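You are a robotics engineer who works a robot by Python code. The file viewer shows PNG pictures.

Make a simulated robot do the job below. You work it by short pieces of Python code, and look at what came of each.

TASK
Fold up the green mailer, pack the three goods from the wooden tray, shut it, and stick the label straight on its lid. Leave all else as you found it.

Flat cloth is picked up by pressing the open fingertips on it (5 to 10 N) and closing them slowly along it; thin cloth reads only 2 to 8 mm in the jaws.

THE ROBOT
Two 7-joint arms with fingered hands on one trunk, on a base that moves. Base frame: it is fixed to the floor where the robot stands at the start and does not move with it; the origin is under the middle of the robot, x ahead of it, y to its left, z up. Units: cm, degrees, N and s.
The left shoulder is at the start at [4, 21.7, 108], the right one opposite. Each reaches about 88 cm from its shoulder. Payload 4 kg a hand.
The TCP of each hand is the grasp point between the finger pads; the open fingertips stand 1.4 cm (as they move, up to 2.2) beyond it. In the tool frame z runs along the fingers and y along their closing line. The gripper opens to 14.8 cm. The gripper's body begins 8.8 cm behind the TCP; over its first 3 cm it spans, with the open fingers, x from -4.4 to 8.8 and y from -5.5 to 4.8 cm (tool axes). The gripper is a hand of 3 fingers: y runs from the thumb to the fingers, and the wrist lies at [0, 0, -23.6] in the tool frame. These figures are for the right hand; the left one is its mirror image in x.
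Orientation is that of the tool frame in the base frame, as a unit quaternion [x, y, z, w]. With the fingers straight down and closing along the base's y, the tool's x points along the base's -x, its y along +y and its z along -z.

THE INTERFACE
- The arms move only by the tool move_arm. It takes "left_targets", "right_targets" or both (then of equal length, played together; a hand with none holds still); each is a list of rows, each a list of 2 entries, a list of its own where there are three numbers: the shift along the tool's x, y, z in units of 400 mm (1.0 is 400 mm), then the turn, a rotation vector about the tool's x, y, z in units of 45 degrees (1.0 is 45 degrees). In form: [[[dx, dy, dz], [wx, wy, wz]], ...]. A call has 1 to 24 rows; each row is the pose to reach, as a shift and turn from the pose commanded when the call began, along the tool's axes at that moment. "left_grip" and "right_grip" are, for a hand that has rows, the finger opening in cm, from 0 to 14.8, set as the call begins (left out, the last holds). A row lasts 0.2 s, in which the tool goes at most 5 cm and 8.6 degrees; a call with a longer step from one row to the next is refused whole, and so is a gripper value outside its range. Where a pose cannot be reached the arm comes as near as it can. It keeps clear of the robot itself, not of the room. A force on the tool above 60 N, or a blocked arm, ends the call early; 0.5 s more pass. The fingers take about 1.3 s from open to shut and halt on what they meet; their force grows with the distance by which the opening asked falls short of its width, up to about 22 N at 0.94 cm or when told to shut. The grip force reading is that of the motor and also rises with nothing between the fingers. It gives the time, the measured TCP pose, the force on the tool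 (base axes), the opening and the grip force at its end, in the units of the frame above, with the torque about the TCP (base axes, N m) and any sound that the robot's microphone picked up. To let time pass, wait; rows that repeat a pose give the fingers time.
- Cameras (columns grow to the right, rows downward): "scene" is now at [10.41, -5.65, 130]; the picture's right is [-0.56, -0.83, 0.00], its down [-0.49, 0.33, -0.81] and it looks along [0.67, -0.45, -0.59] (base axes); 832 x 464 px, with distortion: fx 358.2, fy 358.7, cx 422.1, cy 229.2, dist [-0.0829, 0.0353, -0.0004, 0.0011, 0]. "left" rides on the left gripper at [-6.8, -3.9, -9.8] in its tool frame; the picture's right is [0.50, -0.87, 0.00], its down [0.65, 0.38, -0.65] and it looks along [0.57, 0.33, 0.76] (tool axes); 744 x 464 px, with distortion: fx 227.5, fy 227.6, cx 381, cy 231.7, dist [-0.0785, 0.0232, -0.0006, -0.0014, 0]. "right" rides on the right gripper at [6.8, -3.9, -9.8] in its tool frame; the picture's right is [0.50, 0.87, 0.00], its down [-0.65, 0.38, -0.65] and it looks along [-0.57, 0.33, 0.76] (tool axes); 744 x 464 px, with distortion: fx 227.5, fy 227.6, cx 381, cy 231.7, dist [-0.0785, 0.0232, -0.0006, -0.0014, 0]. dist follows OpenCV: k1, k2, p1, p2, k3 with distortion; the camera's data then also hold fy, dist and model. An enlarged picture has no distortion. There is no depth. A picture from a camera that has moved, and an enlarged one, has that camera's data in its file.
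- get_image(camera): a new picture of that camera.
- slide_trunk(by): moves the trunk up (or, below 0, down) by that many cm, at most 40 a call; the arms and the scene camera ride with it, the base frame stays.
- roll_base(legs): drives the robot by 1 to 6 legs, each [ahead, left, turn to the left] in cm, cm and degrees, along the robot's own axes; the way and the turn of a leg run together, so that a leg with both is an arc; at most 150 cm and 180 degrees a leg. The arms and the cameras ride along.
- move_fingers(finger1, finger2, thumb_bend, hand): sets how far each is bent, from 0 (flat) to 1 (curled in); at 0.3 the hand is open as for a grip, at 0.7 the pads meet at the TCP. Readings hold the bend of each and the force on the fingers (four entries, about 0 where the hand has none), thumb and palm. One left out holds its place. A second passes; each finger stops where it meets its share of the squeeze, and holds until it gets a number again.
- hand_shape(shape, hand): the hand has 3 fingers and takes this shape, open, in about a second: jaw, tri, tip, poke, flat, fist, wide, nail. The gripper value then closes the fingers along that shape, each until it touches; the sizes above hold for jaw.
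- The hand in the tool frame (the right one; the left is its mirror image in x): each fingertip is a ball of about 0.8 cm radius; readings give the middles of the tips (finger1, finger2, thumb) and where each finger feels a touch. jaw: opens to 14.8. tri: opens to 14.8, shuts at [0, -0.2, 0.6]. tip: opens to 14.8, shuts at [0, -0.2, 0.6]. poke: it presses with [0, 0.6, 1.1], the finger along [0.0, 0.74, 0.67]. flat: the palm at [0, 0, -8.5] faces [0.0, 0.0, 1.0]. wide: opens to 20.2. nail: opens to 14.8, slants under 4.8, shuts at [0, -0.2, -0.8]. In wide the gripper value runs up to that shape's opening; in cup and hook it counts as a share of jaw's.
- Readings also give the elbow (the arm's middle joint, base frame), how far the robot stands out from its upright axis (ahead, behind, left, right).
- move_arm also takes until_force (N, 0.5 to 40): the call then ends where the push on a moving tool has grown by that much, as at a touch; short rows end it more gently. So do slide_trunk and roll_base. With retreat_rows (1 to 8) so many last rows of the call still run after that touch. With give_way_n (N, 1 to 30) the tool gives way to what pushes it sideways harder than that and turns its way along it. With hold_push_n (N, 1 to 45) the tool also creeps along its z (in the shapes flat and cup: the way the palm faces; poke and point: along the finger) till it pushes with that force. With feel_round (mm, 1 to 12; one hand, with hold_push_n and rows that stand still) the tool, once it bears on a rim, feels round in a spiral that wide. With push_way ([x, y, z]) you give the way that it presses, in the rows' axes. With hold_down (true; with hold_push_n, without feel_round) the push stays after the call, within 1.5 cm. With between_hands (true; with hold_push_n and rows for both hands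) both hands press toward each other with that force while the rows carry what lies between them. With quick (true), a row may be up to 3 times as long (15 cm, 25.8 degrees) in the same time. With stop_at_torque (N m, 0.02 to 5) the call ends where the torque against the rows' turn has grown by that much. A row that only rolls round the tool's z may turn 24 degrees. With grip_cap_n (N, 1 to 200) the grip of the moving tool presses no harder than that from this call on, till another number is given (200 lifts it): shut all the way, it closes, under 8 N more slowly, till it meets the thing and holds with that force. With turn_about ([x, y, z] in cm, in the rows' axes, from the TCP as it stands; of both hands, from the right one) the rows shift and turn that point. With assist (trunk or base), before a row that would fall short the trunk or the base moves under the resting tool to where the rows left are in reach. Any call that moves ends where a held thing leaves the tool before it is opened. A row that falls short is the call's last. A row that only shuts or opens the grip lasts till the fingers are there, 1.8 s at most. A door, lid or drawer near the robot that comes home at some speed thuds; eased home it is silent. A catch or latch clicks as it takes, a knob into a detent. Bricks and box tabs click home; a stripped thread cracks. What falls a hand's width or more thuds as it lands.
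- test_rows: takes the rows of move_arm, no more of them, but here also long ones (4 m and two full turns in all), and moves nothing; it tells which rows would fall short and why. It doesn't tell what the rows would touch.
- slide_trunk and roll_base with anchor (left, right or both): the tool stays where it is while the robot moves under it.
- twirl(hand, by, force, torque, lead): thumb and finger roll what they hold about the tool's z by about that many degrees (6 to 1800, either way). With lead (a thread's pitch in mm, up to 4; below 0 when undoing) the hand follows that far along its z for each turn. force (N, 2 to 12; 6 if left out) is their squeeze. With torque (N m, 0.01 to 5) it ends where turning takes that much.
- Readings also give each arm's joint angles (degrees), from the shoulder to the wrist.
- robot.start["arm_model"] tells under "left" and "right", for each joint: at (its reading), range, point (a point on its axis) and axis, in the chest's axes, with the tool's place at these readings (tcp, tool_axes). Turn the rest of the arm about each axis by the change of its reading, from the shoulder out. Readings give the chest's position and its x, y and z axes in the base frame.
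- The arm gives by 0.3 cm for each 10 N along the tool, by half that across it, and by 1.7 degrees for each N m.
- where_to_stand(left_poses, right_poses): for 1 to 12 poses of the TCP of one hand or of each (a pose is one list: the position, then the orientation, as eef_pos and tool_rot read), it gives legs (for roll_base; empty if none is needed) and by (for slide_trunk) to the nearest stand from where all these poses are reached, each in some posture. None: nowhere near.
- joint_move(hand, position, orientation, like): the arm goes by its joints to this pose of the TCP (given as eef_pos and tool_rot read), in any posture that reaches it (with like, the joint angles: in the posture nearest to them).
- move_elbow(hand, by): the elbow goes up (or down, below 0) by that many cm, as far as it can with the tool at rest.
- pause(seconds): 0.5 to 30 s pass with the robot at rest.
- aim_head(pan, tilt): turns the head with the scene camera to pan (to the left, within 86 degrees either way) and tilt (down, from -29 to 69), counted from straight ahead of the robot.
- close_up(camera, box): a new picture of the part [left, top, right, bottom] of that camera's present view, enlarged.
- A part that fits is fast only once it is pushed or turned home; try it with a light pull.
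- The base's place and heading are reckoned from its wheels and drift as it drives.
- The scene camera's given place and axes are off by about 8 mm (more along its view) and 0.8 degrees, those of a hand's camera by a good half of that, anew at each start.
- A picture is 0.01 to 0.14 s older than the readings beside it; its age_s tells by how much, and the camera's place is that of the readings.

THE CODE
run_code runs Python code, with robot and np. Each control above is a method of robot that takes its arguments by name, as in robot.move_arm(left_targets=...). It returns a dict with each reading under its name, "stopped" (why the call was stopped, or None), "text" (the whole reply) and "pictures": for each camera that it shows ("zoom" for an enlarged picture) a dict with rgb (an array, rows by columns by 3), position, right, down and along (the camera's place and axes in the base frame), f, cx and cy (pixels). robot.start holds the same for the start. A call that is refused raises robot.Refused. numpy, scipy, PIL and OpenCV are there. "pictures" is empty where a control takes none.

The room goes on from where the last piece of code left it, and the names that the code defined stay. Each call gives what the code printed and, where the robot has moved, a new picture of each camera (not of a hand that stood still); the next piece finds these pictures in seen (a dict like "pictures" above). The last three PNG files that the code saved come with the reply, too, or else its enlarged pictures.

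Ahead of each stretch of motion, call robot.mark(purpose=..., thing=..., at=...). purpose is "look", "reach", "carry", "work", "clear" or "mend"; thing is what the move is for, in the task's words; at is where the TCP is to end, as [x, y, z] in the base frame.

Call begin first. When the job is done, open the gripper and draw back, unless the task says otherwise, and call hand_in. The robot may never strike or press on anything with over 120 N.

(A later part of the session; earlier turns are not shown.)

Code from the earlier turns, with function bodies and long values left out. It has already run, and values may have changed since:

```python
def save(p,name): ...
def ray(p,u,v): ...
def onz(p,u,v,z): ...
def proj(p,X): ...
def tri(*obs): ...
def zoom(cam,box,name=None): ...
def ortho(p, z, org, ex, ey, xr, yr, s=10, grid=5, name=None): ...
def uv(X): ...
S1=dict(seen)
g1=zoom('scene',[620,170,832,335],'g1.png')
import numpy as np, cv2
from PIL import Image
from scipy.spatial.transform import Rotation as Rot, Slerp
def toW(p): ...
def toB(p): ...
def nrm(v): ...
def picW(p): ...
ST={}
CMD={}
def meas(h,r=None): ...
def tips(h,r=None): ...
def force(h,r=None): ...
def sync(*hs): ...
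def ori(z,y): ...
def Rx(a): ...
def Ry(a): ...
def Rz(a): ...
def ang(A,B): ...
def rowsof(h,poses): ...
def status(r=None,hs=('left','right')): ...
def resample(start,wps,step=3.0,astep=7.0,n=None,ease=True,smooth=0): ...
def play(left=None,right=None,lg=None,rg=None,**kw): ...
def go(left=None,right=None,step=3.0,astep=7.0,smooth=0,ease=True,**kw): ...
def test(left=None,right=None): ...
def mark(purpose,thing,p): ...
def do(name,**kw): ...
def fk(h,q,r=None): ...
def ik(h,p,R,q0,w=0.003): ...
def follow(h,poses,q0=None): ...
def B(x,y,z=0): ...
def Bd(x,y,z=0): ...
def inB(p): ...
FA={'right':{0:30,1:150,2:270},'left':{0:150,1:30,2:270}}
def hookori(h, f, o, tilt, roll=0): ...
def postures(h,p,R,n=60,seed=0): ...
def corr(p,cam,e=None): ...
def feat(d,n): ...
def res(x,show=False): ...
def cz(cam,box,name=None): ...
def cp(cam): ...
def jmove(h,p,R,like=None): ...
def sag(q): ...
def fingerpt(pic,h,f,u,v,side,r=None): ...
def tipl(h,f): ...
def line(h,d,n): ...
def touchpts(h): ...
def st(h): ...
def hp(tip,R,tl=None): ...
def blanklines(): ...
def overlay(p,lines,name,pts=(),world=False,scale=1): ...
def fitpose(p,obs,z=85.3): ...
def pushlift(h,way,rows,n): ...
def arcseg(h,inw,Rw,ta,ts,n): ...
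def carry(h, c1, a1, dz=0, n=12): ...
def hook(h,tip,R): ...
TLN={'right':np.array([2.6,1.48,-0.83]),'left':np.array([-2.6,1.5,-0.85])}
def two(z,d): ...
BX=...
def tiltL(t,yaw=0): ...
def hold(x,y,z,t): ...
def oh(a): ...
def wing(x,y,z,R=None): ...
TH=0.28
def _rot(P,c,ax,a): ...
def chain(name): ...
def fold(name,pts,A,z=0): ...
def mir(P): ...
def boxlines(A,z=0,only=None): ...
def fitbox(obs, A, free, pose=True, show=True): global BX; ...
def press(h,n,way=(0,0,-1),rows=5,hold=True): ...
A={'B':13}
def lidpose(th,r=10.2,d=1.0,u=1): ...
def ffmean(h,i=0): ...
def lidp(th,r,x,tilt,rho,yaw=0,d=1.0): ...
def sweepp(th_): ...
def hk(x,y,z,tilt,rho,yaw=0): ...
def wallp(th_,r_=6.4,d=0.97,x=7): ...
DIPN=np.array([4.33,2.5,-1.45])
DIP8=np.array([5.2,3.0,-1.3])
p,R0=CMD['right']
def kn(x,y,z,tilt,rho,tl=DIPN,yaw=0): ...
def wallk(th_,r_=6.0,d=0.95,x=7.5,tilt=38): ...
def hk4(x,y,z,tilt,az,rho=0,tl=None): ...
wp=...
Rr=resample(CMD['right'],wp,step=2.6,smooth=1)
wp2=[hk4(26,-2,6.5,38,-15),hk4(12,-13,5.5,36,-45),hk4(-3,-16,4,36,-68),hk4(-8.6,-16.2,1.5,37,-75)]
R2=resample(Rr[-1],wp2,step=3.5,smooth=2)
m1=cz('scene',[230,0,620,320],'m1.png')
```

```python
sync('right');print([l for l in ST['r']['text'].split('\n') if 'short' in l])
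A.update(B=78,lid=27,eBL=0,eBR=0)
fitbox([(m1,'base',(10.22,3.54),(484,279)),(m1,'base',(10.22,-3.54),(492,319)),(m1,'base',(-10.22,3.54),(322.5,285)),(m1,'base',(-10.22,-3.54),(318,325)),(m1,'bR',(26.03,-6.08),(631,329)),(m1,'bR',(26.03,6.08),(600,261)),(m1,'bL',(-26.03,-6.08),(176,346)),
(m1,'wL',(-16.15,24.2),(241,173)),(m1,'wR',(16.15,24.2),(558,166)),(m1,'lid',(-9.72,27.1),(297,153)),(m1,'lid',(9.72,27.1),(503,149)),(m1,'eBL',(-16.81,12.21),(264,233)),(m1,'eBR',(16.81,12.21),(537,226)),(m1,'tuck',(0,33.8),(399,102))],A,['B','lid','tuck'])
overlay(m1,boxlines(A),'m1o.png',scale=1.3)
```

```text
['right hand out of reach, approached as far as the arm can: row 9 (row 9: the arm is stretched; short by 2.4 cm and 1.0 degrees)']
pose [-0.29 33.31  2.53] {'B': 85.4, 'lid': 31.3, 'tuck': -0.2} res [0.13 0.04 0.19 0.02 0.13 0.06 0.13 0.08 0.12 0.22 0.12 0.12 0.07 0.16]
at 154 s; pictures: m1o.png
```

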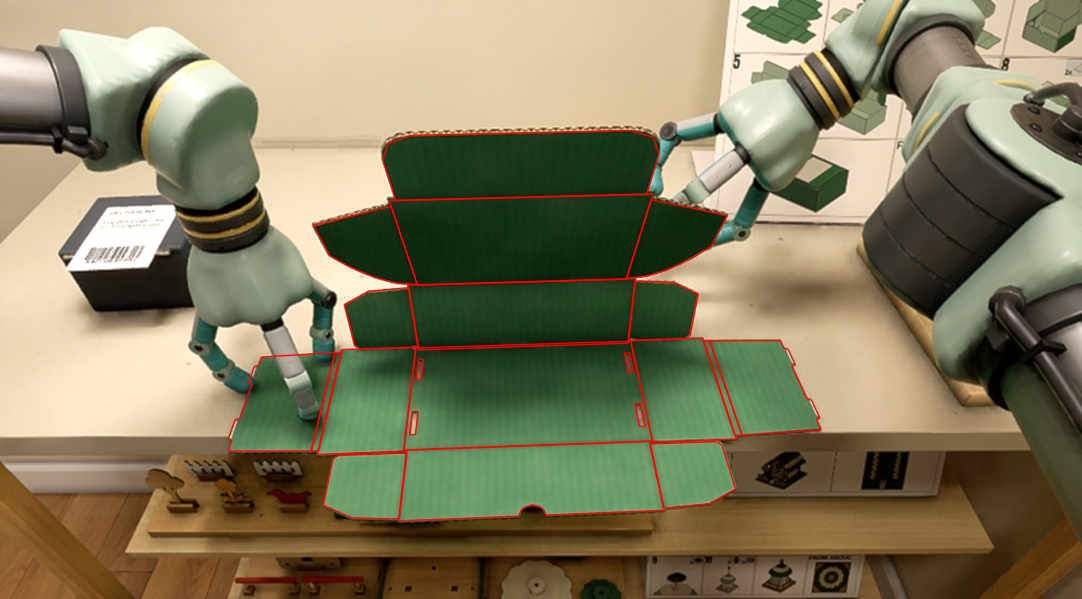

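```python
_play=play
def play(left=None,right=None,check=True,**kw):
    if check:
        seq={h:x for h,x in (('left',left),('right',right)) if x is not None};n=max(len(x) for x in seq.values())
        idx=np.unique(np.round(np.linspace(0,n-1,min(n,24))).astype(int))
        t=test(**{h:[x[min(i,len(x)-1)] for i in idx] for h,x in seq.items()})
        if 'fall short' in t: raise RuntimeError(t.split('\n')[0])
    r=_play(left=left,right=right,**kw)
    if 'out of reach' in r['text'] or r['stopped']:
        print('!!',[l for l in r['text'].split('\n') if 'out of reach' in l or 'stopped' in l])
        if 'out of reach' in r['text']: sync(*[h for h,x in (('left',left),('right',right)) if x is not None])
    return r
def tlop(op,f=0,h='right'):
    r_=(op+1.6)/2;a=np.radians(FA[h][f]);return np.array([r_*np.cos(a),r_*np.sin(a),0.6])
def hkx(x,y,z,tilt,rho,yaw=0,op=11.5):
    R=Rz(0)@Rot.from_rotvec([0,0,np.radians(yaw)]).as_matrix()@Rot.from_rotvec(Bd(1,0)*np.radians(rho)).as_matrix()@hookori('right',0,oh(0),tilt)
    return (B(x,y,z)-R@tlop(op),R)
def wrench(W,L,x=8.8,yaw=-5):
    w=np.radians(W);a=np.radians(W+L)
    H=np.array([6.7+6.2*np.cos(w)+0.97*np.sin(w),-0.14+6.2*np.sin(w)-0.97*np.cos(w)])
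    C=np.array([6.7+7.4*np.cos(w),-0.14+7.4*np.sin(w)]);d=np.array([np.cos(a),np.sin(a)]);n=np.array([-np.sin(a),np.cos(a)])
    o=C+1.0*n-H;s=-o@d+np.sqrt((o@d)**2-o@o+11.34**2);U=o+s*d
    rho=np.degrees(np.arctan2(U[1],U[0]))-60
    return hkx(x,H[0],H[1],90,rho,yaw),rho,s
for L in (31,0,-30,-72): print(L,wrench(90,L)[1:])
pre=hkx(19.0,9.3,6.6,90,74,-5)
Ra=resample(CMD['right'],[hk4(22,12.5,8,55,0,5),hkx(22,10.5,7.5,76,45,-3),pre,hkx(9.0,9.0,6.4,90,72,-5)],step=2.8,astep=7.8,smooth=1)
Rb=[wrench(W,L)[0] for W,L in [(85,31),(87,22),(88,13),(89,4),(90,-5),(90,-13),(90,-21),(90,-29),(90,-37),(90,-45),(91,-53),(91,-61),(92,-68),(92,-72)]]
print(len(Ra),test(right=Ra[1::2]+Rb).split('\n')[0])
q,e=follow('right',Ra,[80,20,-60,40,-90,100,-50]);print(q,e,fk('right',q)[2][[3,5]]);q,e=follow('right',Rb,q);print(q,e,fk('right',q)[2][[3,5]])
for P_ in Ra: print(inB(np.array([P_[0]+P_[1]@tlop(11.5,f) for f in range(3)])).round(1).tolist())
```

```text
31 (np.float64(67.14254252284688), np.float64(9.746706738062711))
0 (np.float64(40.004256610067216), np.float64(9.967573595011586))
-30 (np.float64(12.425588153075353), np.float64(10.520144538305475))
-72 (np.float64(-29.56939503103242), np.float64(11.625865757751507))
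18 right hand would fall short: row 2, 3, 4, 5, 6, 7, 8, 9, 10, 11, 12, 13, 14, 15, 16, 17, 18, 19, 20, 21, 22, 23 (row 2: joint 4 at its end (1 is at the shoulder); short by 2.9 cm and 12.0 degrees; another posture of the arm reaches the last pose; with assist the robot looks for a place from which the rows are in reach)
[  47.94   32.22  -33.86   76.35  -71.83   80.8  -108.06] 0.029072162330065834 [[39.48  9.05 88.13]
 [32.17 35.43 93.72]]
[ 66.11  26.39 -47.98  48.29 -64.75  90.66 -22.43] 0.0007004815847296854 [[35.66 15.41 95.75]
 [32.44 43.13 97.19]]
[[19.4, 13.2, 4.4], [12.9, 7.3, 11.5], [12.9, 18.7, 11.8]]
[[21.1, 13.0, 4.3], [15.0, 6.8, 11.7], [15.0, 18.2, 12.4]]
[[22.4, 12.6, 4.4], [16.8, 6.1, 11.8], [16.8, 17.4, 13.0]]
[[22.7, 12.4, 4.6], [17.7, 5.0, 11.5], [17.6, 16.0, 14.1]]
[[22.6, 12.1, 5.0], [18.0, 3.8, 11.3], [17.9, 14.5, 15.0]]
[[22.4, 11.7, 5.5], [18.3, 2.7, 11.0], [18.2, 12.9, 16.0]]
[[22.3, 11.4, 6.1], [18.6, 1.7, 10.8], [18.6, 11.3, 16.8]]
[[22.1, 11.0, 6.8], [18.9, 0.8, 10.5], [19.0, 9.6, 17.6]]
[[21.9, 10.6, 7.2], [18.9, -0.0, 9.9], [19.3, 8.0, 18.0]]
[[21.3, 10.4, 7.2], [18.9, -0.6, 8.7], [19.2, 6.4, 17.6]]
[[20.6, 10.2, 7.0], [18.7, -1.0, 7.2], [18.9, 4.9, 16.9]]
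[[19.9, 9.9, 6.8], [18.4, -1.3, 5.8], [18.6, 3.5, 16.1]]
[[18.9, 9.6, 6.8], [17.8, -1.5, 4.5], [18.0, 2.1, 15.3]]
[[17.2, 9.3, 6.6], [16.2, -1.7, 4.0], [16.5, 1.5, 14.9]]
[[14.8, 9.2, 6.5], [13.8, -1.8, 3.9], [14.1, 1.4, 14.8]]
[[12.4, 9.1, 6.5], [11.4, -1.9, 4.0], [11.7, 1.4, 14.8]]
[[10.4, 9.0, 6.4], [9.4, -2.0, 4.0], [9.7, 1.4, 14.8]]
[[9.0, 9.0, 6.4], [8.0, -2.1, 4.0], [8.3, 1.4, 14.8]]
at 154 s; pictures: scene
```

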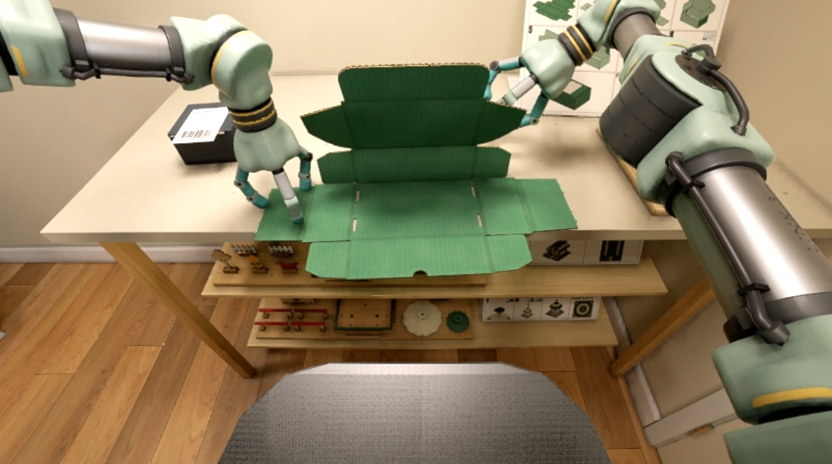

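```python
gW=corr(picW(g1),'scene');pr=corr(picW(S1['right']),'right')
for n,a,b in (('trayFL',(447,418),(388,149)),('trayBL',(205,54),(322,282)),('trayFR',None,(156,34)),('birdFL',(476,332),(339,167)),('birdFR',(705,388),(265,97)),('birdBL',(458,253),(309,194))):
    print(n,tri((gW,*a),(pr,*b)) if a else onz(pr,*b,87))
p,R=CMD['right']
pre=hkx(19.0,9.3,6.8,76,70,-5)
wp=[(p+Bd(3,-1.8,0.5),Rot.from_rotvec(Bd(1,0)*np.radians(10)).as_matrix()@R),hkx(23,12,7,60,32,-3),pre,hkx(14,9.2,6.6,84,72,-5),hkx(9.0,9.0,6.4,90,72,-5)]
Ra=resample(CMD['right'],wp,step=2.8,astep=7.8,smooth=1)
print(len(Ra),test(right=Ra).split('\n')[0]);print(test(right=Ra[::2]+Rb).split('\n')[0])
for P_ in Ra: print(inB(np.array([P_[0]+P_[1]@tlop(11.5,f) for f in range(3)])).round(1).tolist(),(P_[0]-23.6*P_[1][:,2]).round())
```

```text
trayFL (array([40.39, 31.87, 86.01]), [0.04, 0.04])
trayBL (array([38.5 , 56.92, 86.79]), [0.14, 0.14])
trayFR [61.56 32.56 87.  ]
birdFL (array([44.19, 36.32, 86.39]), [0.11, 0.11])
birdFR (array([53.09, 33.02, 86.68]), [0.06, 0.06])
birdBL (array([46.  , 41.24, 86.53]), [0.06, 0.06])
15 every row is in reach
every row is in reach
[[19.4, 12.9, 4.7], [12.6, 6.7, 11.3], [12.6, 18.0, 12.1]] [ 31.  46. 111.]
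[[20.8, 12.5, 5.1], [14.0, 5.6, 11.0], [14.1, 16.8, 13.1]] [ 33.  43. 111.]
[[21.7, 12.3, 5.5], [15.3, 4.7, 11.0], [15.4, 15.6, 14.3]] [ 35.  41. 110.]
[[22.2, 12.2, 6.1], [16.3, 3.9, 11.1], [16.5, 14.4, 15.6]] [ 37.  39. 109.]
[[22.6, 12.0, 6.5], [17.0, 3.2, 11.0], [17.4, 13.1, 16.6]] [ 39.  37. 108.]
[[22.5, 11.8, 6.7], [17.3, 2.4, 10.4], [17.7, 11.5, 17.0]] [ 40.  36. 106.]
[[21.9, 11.4, 6.7], [17.1, 1.5, 9.3], [17.4, 9.8, 17.0]] [ 40.  35. 104.]
[[21.2, 11.0, 6.6], [16.8, 0.7, 8.1], [17.0, 8.0, 16.8]] [ 40.  33. 102.]
[[20.5, 10.5, 6.6], [16.5, -0.1, 7.0], [16.7, 6.2, 16.4]] [ 40.  32. 100.]
[[19.7, 10.0, 6.7], [16.1, -0.8, 5.8], [16.3, 4.4, 15.9]] [40. 32. 98.]
[[18.5, 9.5, 6.9], [15.2, -1.1, 4.8], [15.5, 2.7, 15.5]] [39. 31. 96.]
[[15.9, 9.3, 6.7], [13.4, -1.6, 4.4], [13.7, 2.1, 15.2]] [38. 33. 95.]
[[12.9, 9.2, 6.6], [11.2, -1.8, 4.2], [11.5, 1.7, 15.0]] [35. 34. 94.]
[[10.6, 9.1, 6.5], [9.3, -2.0, 4.1], [9.6, 1.5, 14.9]] [34. 35. 94.]
[[9.0, 9.0, 6.4], [8.0, -2.1, 4.0], [8.3, 1.4, 14.8]] [32. 35. 94.]
at 154 s; pictures: scene
```

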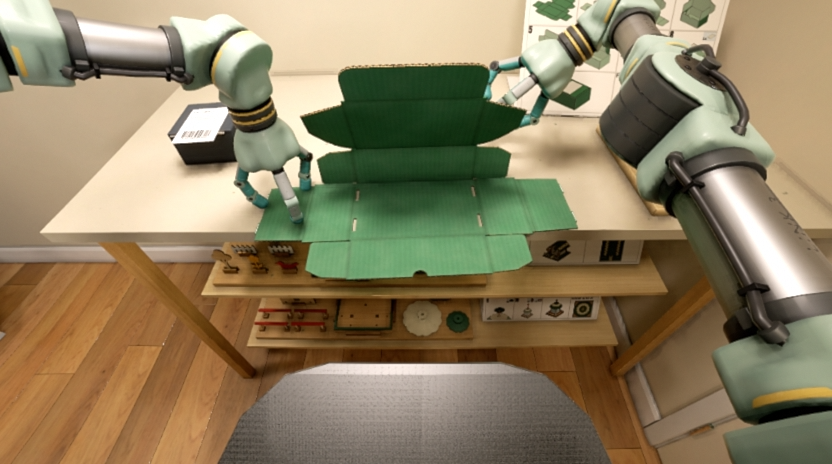

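```python
press('left',32,rows=5);st('left')
p,R=CMD['right']
wp=[(p+Bd(4.5,-1.8,0.5),Rot.from_rotvec(Bd(1,0)*np.radians(10)).as_matrix()@R),hkx(25.5,12,7,62,34,-3),hkx(23,9.6,7.0,74,76,-5),hkx(16,9.2,6.8,82,77,-5),hkx(9.0,8.9,6.4,90,76,-5)]
Ra=resample(CMD['right'],wp,step=2.8,astep=7.8,smooth=1)
mark('reach','lid of the green mailer',Ra[-1][0])
play(right=Ra,rg=11.5);st('right');print(ST['r']['right_fingertips'],toW(ST['r']['right_elbow']))
m1=cz('scene',[230,0,720,320],'m1.png')
```

```text
t 156.1 stop:  []
  left B [-21.71   1.35   1.29] err [0. 0. 0.] F [-3.31 -2.54 34.2 ] ff [2.8, 15.3, 0.0, 0.0, 15.1, 0.1] open 7.04
    tips [[-26.07, 1.35, 0.66], [-19.53, -2.44, 0.83], [-19.58, 4.97, 0.78]] touch [[-25.89, 1.39, 0.06], [-19.87, -2.58, -0.08], [-19.73, 5.36, 0.03]] q [115.0, 33.0, -127.0, 90.0, -90.0, 80.0, -5.0]
t 162.0 stop:  []
  right B [9.08 2.29 7.9 ] err [ 0.04 -0.22 -0.08] F [1.12 0.74 1.3 ] ff [0.9, 0.0, 0.1, 0.0, 0.0, 0.0] open 11.09
    tips [[9.04, 8.76, 6.3], [8.14, -2.2, 3.2], [8.27, 0.6, 14.24]] touch [[15.68, 6.55, 5.96], None, None] q [42.0, 22.0, -14.0, 78.0, -95.0, 96.0, -110.0]
[[5.75, 3.3, 0.61], [-5.67, 3.28, 0.55], [0.04, -6.58, 0.66]] [34.69  8.68 84.41]
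at 162 s; pictures: scene, right, m1.png
```

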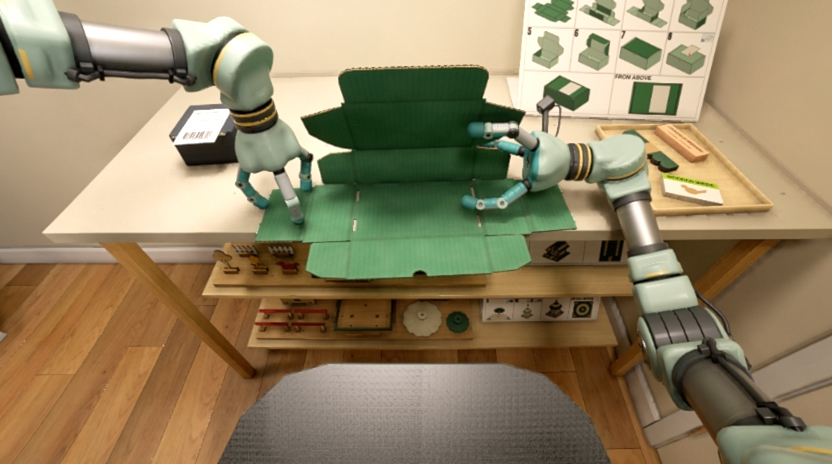

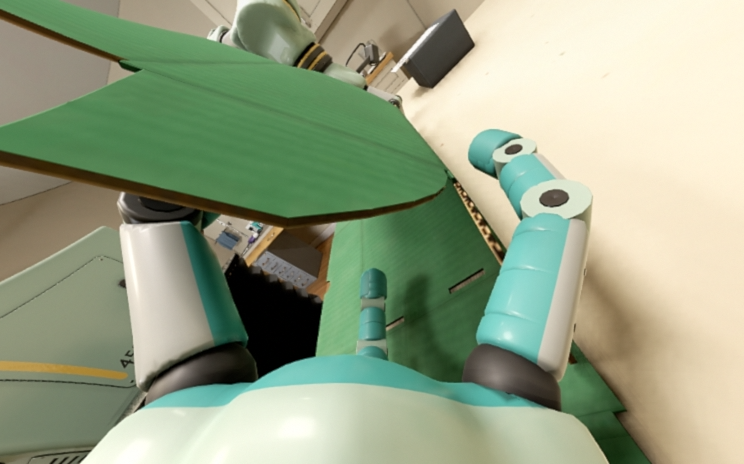

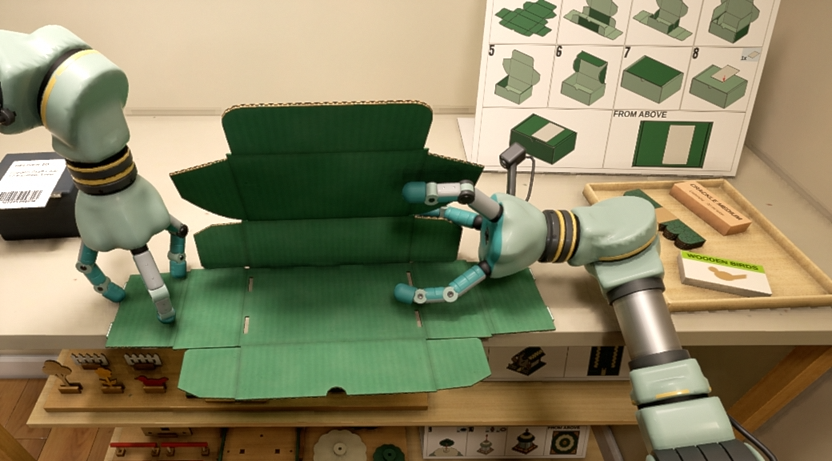

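```python
mark('work','lid of the green mailer',Rb[-1][0])
Rb=[wrench(W,L)[0] for W,L in [(84,33),(86,25),(88,16),(89,7),(90,-2),(90,-10),(90,-18),(90,-26),(90,-34),(90,-41),(91,-48),(91,-55),(91,-62),(92,-68),(92,-72)]]
play(right=Rb[:11]);st(['right','left'])
m1=cz('scene',[230,0,720,320],'m1.png')
```

```text
Traceback (most recent call last):
  File "code80", line 4, in <module>
    play(right=Rb[:11]);st(['right','left'])
    ~~~~^^^^^^^^^^^^^^^
  File "code77", line 9, in play
    r=_play(left=left,right=right,**kw)
Refused: row 1 steps farther than a row can; nothing moved
at 162 s; pictures: scene
```

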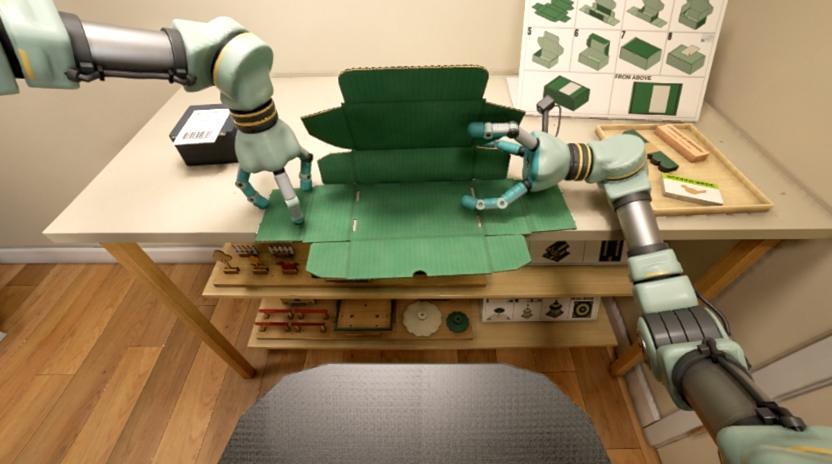

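```python
_play2=play
def play(left=None,right=None,**kw):
    seq={h:list(x) for h,x in (('left',left),('right',right)) if x is not None};n=max(len(x) for x in seq.values())
    for h in seq: seq[h]=[CMD[h]]+seq[h]+[seq[h][-1]]*(n-len(seq[h]))
    out={h:[] for h in seq}
    for i in range(n):
        k=int(max(max(np.ceil(np.linalg.norm(s[i+1][0]-s[i][0])/4.8),np.ceil(ang(s[i][1],s[i+1][1])/8.3),1) for s in seq.values()))
        for h,s in seq.items(): out[h]+=[s[i+1]] if k==1 else resample(s[i],[s[i+1]],n=k,ease=False)
    return _play2(**out,**kw)
play(right=Rb[:11]);st(['right','left'])
m1=cz('scene',[230,0,720,320],'m1.png')
```

```text
t 165.0 stop:  []
  right B [ 9.52  7.89 12.57] err [ 0.08 -0.08 -0.04] F [ 1.08  4.49 -0.9 ] ff [5.9, 0.1, 0.0, 0.1, 1.9, 0.0] open 11.4
    tips [[8.88, 7.69, 6.12], [8.49, 2.5, 16.19], [9.35, 13.84, 15.46]] touch [[9.09, 7.08, 6.22], None, [11.69, 14.36, 14.99]] q [54.0, 19.0, -16.0, 62.0, -98.0, 101.0, -35.0]
  left B [-21.5    1.37   1.35] err [0.21 0.02 0.06] F [-2.43 -4.08 32.6 ] ff [2.3, 14.6, 0.0, 0.0, 15.9, 0.0] open 7.02
    tips [[-25.81, 1.48, 0.86], [-19.49, -2.39, 0.88], [-19.2, 5.09, 0.78]] touch [[-25.75, 1.59, 0.13], [-19.5, -2.33, 0.04], [-19.46, 5.53, 0.01]] q [115.0, 33.0, -127.0, 90.0, -90.0, 80.0, -6.0]
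at 165 s; pictures: scene, right, m1.png
```

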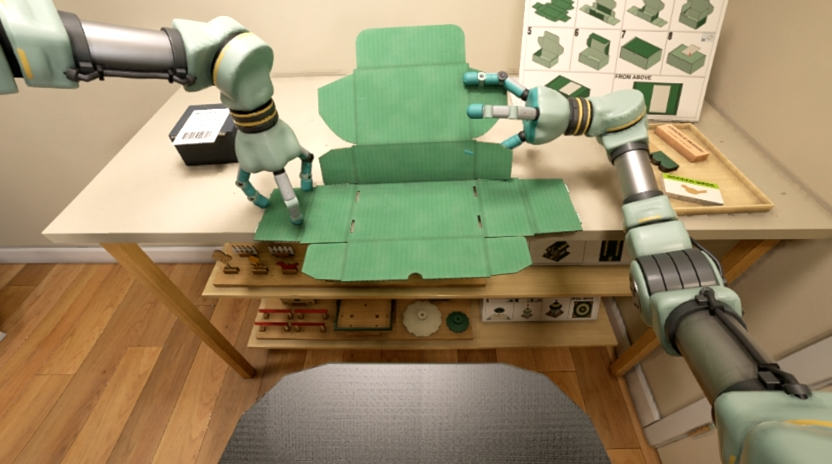

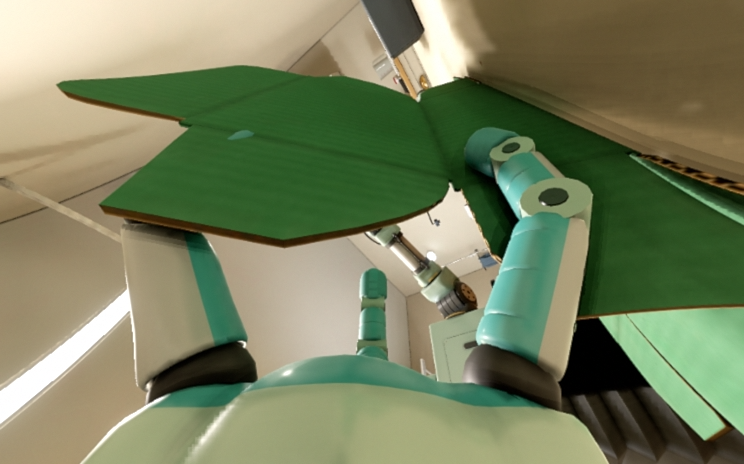

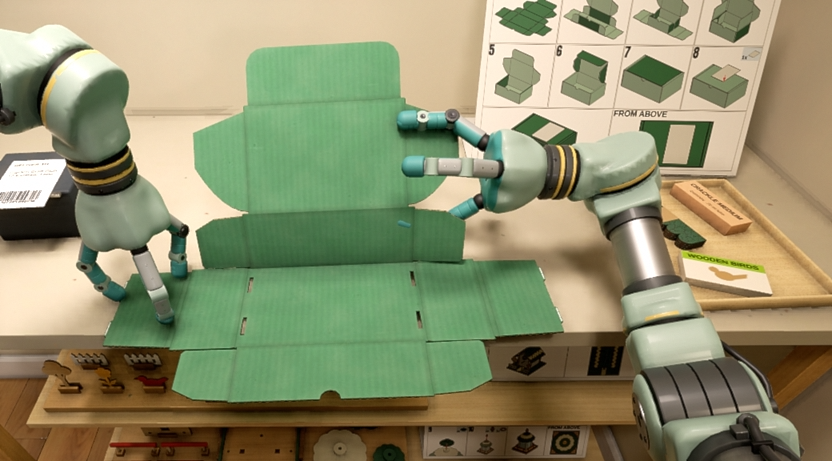

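```python
play(right=Rb[11:]);st(['right'])
m0=cz('scene',[230,0,720,320],'m0.png')
f_=ST['r']['right_finger forces'][4]
rel=[wrench(W,L)[0] for W,L in [(90,-66),(88,-58),(86,-49),(84,-40),(82,-31),(80,-22),(78,-14),(76,-7)]]
play(right=rel);st(['right'])
m1=cz('scene',[230,0,720,320],'m1.png')
```

```text
t 166.4 stop:  []
  right B [ 9.89 10.27 12.03] err [ 0.23 -0.15  0.13] F [ 1.58  5.83 -0.2 ] ff [7.3, 0.1, 0.0, 0.0, 2.1, 0.0] open 11.38
    tips [[8.94, 7.62, 6.35], [9.01, 6.74, 17.5], [9.9, 16.95, 12.41]] touch [[8.99, 7.08, 6.62], None, [12.11, 17.13, 11.64]] q [59.0, 18.0, -18.0, 51.0, -98.0, 104.0, -19.0]
t 168.6 stop:  []
  right B [ 9.13  6.5  11.8 ] err [-0.08 -0.38 -0.01] F [-0.59  0.09 -0.8 ] ff [0.0, 0.0, 0.0, 0.0, 0.0, 0.0] open 11.46
    tips [[8.66, 8.72, 5.64], [8.0, 0.14, 13.0], [8.97, 10.87, 16.86]] touch [None, None, None] q [51.0, 20.0, -15.0, 67.0, -97.0, 99.0, -55.0]
at 169 s; pictures: scene, right, m0.png, m1.png
```

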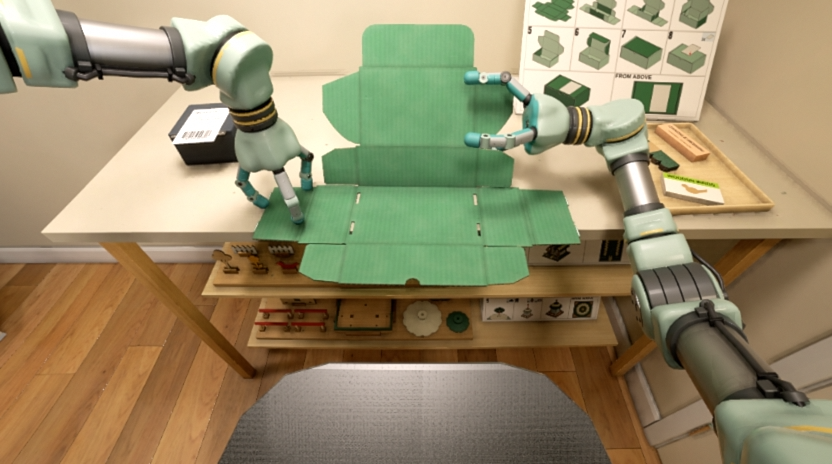

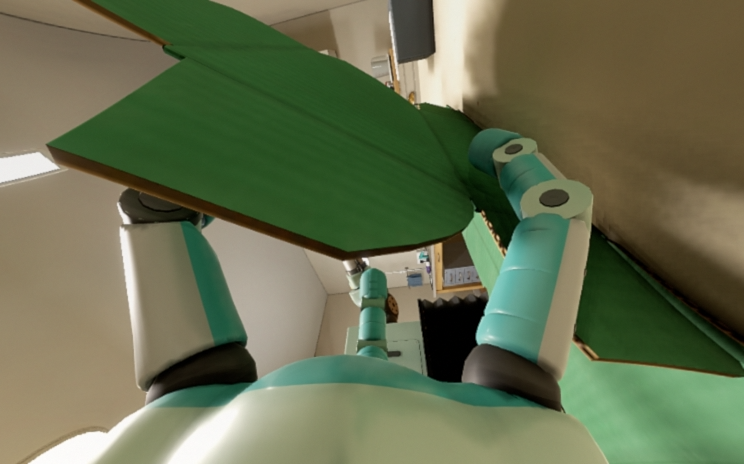

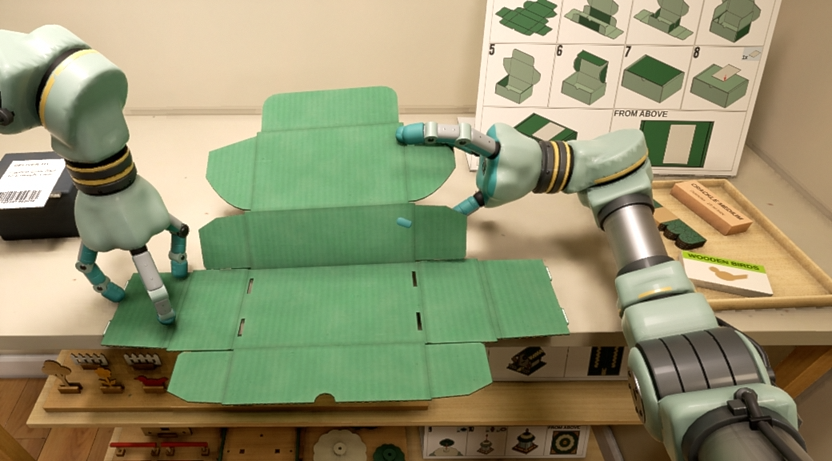

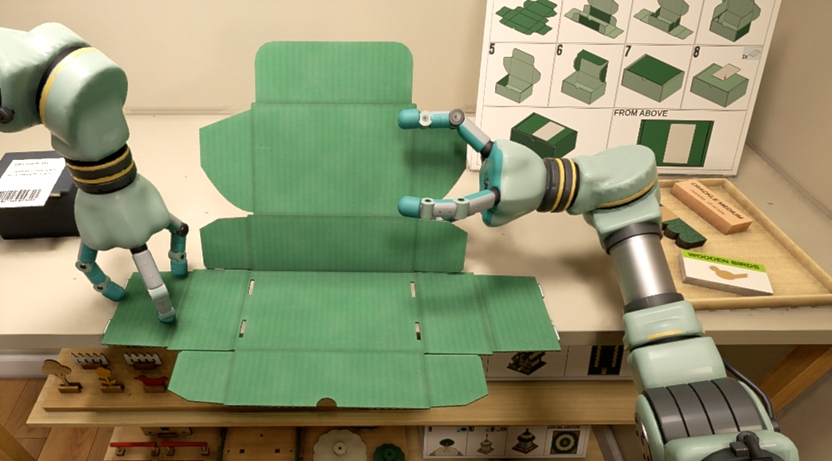

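```python
import inspect
import os
print(os.getcwd(), os.listdir('.')[:80])
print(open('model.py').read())
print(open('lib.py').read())
print(A, BX)
st(['left','right'])
```

```text
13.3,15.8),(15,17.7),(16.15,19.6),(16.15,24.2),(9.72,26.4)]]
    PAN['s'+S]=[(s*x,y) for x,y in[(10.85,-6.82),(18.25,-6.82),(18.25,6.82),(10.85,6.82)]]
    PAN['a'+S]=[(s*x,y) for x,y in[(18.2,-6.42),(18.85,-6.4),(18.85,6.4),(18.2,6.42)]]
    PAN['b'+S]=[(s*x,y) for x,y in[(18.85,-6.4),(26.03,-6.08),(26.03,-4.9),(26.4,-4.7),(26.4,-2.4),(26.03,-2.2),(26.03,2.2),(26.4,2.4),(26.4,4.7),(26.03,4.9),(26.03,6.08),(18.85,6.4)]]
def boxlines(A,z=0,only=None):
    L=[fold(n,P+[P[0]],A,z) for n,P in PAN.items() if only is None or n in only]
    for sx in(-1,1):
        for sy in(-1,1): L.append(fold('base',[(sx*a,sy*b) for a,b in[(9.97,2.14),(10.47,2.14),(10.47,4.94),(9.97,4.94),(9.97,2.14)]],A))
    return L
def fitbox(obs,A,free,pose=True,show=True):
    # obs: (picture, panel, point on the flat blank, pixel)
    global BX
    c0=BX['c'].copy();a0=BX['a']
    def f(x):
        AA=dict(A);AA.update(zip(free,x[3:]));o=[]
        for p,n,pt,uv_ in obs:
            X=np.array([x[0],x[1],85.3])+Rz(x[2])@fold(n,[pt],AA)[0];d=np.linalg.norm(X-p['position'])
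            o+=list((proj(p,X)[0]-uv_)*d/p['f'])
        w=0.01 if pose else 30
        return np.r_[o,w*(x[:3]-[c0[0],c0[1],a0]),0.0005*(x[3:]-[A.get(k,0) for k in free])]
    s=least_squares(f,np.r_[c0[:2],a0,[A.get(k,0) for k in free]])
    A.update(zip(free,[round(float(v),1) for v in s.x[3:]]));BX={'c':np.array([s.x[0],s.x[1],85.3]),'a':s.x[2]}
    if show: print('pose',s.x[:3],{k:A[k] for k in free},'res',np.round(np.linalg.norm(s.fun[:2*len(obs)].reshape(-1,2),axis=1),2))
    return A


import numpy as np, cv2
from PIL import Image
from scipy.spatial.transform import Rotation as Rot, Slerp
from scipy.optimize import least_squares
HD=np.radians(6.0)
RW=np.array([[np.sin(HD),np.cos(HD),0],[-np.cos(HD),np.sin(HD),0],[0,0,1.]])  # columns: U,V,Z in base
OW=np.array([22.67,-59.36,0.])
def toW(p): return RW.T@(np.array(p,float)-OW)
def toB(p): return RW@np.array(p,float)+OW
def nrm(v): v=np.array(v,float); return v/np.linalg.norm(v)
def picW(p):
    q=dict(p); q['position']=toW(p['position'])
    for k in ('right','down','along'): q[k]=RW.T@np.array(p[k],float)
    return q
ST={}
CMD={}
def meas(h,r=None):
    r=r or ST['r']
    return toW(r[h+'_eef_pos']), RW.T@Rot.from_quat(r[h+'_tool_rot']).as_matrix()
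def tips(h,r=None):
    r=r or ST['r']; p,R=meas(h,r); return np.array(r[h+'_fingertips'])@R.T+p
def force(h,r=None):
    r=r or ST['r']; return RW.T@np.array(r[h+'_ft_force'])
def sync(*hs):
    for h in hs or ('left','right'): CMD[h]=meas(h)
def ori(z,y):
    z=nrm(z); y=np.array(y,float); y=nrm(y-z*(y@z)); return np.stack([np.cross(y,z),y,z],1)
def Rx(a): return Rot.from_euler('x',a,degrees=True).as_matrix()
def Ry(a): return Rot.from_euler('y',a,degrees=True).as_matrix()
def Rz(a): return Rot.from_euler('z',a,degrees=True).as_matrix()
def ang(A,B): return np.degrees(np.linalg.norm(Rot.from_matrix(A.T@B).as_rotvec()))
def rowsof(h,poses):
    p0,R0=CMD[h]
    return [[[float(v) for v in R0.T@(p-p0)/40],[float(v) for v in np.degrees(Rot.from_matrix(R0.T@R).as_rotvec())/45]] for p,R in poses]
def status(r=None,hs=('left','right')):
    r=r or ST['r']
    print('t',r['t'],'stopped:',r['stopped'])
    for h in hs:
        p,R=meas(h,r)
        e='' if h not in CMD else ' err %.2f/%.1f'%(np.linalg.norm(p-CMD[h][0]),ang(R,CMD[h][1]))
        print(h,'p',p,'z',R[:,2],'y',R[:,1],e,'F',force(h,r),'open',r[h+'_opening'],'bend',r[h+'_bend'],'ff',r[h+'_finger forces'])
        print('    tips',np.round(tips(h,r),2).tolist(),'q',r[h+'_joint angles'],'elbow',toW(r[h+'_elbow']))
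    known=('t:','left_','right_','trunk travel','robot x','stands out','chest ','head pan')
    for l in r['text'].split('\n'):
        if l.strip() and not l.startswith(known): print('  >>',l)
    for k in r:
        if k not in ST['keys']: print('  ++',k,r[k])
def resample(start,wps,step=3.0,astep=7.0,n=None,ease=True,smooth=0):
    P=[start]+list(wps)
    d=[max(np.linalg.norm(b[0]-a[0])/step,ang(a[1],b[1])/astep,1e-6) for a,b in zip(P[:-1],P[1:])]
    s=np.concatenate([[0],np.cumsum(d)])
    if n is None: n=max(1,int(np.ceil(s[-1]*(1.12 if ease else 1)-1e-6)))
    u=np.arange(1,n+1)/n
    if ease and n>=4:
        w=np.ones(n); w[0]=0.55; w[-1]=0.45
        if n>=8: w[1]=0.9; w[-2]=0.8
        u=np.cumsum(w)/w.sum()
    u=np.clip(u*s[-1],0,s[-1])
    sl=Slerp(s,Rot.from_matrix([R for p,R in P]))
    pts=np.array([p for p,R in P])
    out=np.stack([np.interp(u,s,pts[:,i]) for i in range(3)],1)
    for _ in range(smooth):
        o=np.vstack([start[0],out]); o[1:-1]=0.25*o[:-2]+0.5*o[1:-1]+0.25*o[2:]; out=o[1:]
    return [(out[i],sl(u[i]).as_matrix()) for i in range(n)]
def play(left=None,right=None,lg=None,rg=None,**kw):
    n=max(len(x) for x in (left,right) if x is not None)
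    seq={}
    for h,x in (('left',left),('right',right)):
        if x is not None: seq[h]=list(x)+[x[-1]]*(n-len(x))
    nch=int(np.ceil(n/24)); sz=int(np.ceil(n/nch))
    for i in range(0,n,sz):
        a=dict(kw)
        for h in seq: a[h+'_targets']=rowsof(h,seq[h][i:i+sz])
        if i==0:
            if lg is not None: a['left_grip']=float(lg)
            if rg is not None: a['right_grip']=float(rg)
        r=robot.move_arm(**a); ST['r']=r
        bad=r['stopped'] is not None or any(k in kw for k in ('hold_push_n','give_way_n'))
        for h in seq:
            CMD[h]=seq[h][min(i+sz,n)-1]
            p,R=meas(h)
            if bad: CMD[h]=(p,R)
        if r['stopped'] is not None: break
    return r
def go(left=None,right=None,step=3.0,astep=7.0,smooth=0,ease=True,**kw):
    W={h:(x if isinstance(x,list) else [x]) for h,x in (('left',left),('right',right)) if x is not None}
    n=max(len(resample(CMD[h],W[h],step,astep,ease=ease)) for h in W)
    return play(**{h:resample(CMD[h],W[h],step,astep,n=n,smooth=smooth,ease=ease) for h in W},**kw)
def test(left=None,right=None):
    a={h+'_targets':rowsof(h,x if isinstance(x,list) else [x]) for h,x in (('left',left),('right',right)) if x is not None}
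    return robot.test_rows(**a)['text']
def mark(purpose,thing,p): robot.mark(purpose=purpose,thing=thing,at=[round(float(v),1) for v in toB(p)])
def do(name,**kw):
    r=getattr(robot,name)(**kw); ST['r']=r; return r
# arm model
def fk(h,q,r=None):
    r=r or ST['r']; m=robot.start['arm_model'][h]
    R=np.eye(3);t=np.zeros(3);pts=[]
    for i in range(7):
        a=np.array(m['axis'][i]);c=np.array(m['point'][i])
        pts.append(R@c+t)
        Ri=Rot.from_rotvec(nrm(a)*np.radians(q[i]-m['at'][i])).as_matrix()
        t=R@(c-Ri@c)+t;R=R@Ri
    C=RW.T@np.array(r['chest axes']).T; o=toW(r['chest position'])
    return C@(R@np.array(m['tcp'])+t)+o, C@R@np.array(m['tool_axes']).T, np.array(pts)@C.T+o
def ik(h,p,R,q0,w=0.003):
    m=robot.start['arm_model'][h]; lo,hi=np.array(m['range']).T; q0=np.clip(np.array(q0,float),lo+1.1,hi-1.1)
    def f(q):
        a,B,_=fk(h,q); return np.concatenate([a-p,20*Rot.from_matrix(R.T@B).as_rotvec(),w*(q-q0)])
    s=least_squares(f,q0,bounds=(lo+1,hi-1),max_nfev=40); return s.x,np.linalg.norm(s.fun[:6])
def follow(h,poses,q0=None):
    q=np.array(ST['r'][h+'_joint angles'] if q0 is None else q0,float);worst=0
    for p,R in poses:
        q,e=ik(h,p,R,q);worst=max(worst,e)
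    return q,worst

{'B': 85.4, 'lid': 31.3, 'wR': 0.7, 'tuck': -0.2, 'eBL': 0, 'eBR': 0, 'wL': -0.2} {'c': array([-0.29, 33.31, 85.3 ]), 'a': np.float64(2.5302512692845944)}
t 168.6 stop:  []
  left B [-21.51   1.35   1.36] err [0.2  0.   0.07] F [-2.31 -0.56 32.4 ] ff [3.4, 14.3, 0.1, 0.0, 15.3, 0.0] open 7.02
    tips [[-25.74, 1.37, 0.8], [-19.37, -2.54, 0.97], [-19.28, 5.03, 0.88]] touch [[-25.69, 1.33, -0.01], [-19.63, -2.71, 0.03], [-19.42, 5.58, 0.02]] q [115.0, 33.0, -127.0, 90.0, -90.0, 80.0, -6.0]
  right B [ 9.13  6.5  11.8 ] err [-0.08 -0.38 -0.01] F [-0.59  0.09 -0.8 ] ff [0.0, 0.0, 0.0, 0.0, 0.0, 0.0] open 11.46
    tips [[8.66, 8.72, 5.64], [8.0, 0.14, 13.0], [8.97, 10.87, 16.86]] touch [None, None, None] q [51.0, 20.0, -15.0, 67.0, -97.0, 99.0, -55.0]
at 169 s; pictures: none, as the robot has not moved
```

```python
print(os.listdir('.')[:10])
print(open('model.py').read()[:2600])
m1=cz('scene',[230,0,720,320],'m1.png')
pr=cp('right');pl=cp('left')
Image.fromarray(pr['rgb']).resize((1488,928),Image.BICUBIC).save('pr.png')
Image.fromarray(pl['rgb']).resize((1488,928),Image.BICUBIC).save('pl.png')
print(m1['rgb'].shape)
```

```text
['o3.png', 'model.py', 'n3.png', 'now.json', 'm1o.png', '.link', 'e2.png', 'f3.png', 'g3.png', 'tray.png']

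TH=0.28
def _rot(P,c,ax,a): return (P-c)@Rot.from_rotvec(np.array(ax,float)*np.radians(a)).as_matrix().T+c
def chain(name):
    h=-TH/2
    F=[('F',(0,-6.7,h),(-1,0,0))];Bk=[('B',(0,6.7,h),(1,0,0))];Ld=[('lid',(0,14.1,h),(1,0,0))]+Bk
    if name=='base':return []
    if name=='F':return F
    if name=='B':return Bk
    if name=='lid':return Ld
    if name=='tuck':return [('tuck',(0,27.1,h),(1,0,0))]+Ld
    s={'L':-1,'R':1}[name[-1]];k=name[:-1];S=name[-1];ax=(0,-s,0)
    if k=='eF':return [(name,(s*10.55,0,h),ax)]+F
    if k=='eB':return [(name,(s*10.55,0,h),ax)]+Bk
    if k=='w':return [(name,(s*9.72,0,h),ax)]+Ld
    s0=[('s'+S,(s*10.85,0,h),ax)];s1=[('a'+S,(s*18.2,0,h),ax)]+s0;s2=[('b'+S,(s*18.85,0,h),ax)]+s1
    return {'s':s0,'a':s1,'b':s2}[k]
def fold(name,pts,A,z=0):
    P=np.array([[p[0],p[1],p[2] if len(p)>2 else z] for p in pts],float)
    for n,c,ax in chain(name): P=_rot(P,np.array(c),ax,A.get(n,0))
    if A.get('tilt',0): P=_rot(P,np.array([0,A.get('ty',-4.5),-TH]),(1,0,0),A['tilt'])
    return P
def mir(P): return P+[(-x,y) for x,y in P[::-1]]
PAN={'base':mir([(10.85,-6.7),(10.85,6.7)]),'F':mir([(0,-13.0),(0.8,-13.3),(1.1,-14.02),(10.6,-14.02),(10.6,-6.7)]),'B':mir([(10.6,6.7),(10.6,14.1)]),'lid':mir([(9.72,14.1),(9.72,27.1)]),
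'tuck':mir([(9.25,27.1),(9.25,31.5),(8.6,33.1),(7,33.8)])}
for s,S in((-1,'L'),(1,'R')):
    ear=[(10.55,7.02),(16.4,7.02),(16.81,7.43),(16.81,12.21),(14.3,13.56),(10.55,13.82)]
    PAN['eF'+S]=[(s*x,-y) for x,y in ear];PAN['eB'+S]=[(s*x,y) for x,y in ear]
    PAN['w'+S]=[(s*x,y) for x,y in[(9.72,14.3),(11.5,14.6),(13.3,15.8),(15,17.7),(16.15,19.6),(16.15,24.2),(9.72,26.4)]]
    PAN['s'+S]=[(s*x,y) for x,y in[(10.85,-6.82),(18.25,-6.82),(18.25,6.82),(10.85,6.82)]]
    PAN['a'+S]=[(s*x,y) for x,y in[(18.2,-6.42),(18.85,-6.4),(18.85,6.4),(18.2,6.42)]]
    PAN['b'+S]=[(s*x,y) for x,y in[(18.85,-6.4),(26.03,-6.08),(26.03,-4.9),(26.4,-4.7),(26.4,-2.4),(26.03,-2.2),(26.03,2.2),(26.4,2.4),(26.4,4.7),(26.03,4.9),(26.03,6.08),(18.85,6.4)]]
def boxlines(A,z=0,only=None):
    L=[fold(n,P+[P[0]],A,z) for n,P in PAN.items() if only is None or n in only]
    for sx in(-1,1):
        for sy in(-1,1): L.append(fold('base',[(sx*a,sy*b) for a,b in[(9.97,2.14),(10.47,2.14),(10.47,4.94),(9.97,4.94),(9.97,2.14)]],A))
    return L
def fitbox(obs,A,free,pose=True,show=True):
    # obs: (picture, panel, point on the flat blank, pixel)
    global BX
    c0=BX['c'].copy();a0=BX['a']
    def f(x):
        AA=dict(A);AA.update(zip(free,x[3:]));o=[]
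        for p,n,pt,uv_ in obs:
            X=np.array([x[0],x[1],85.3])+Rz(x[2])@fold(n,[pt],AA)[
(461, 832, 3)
at 169 s; pictures: m1.png, pr.png, pl.png
```

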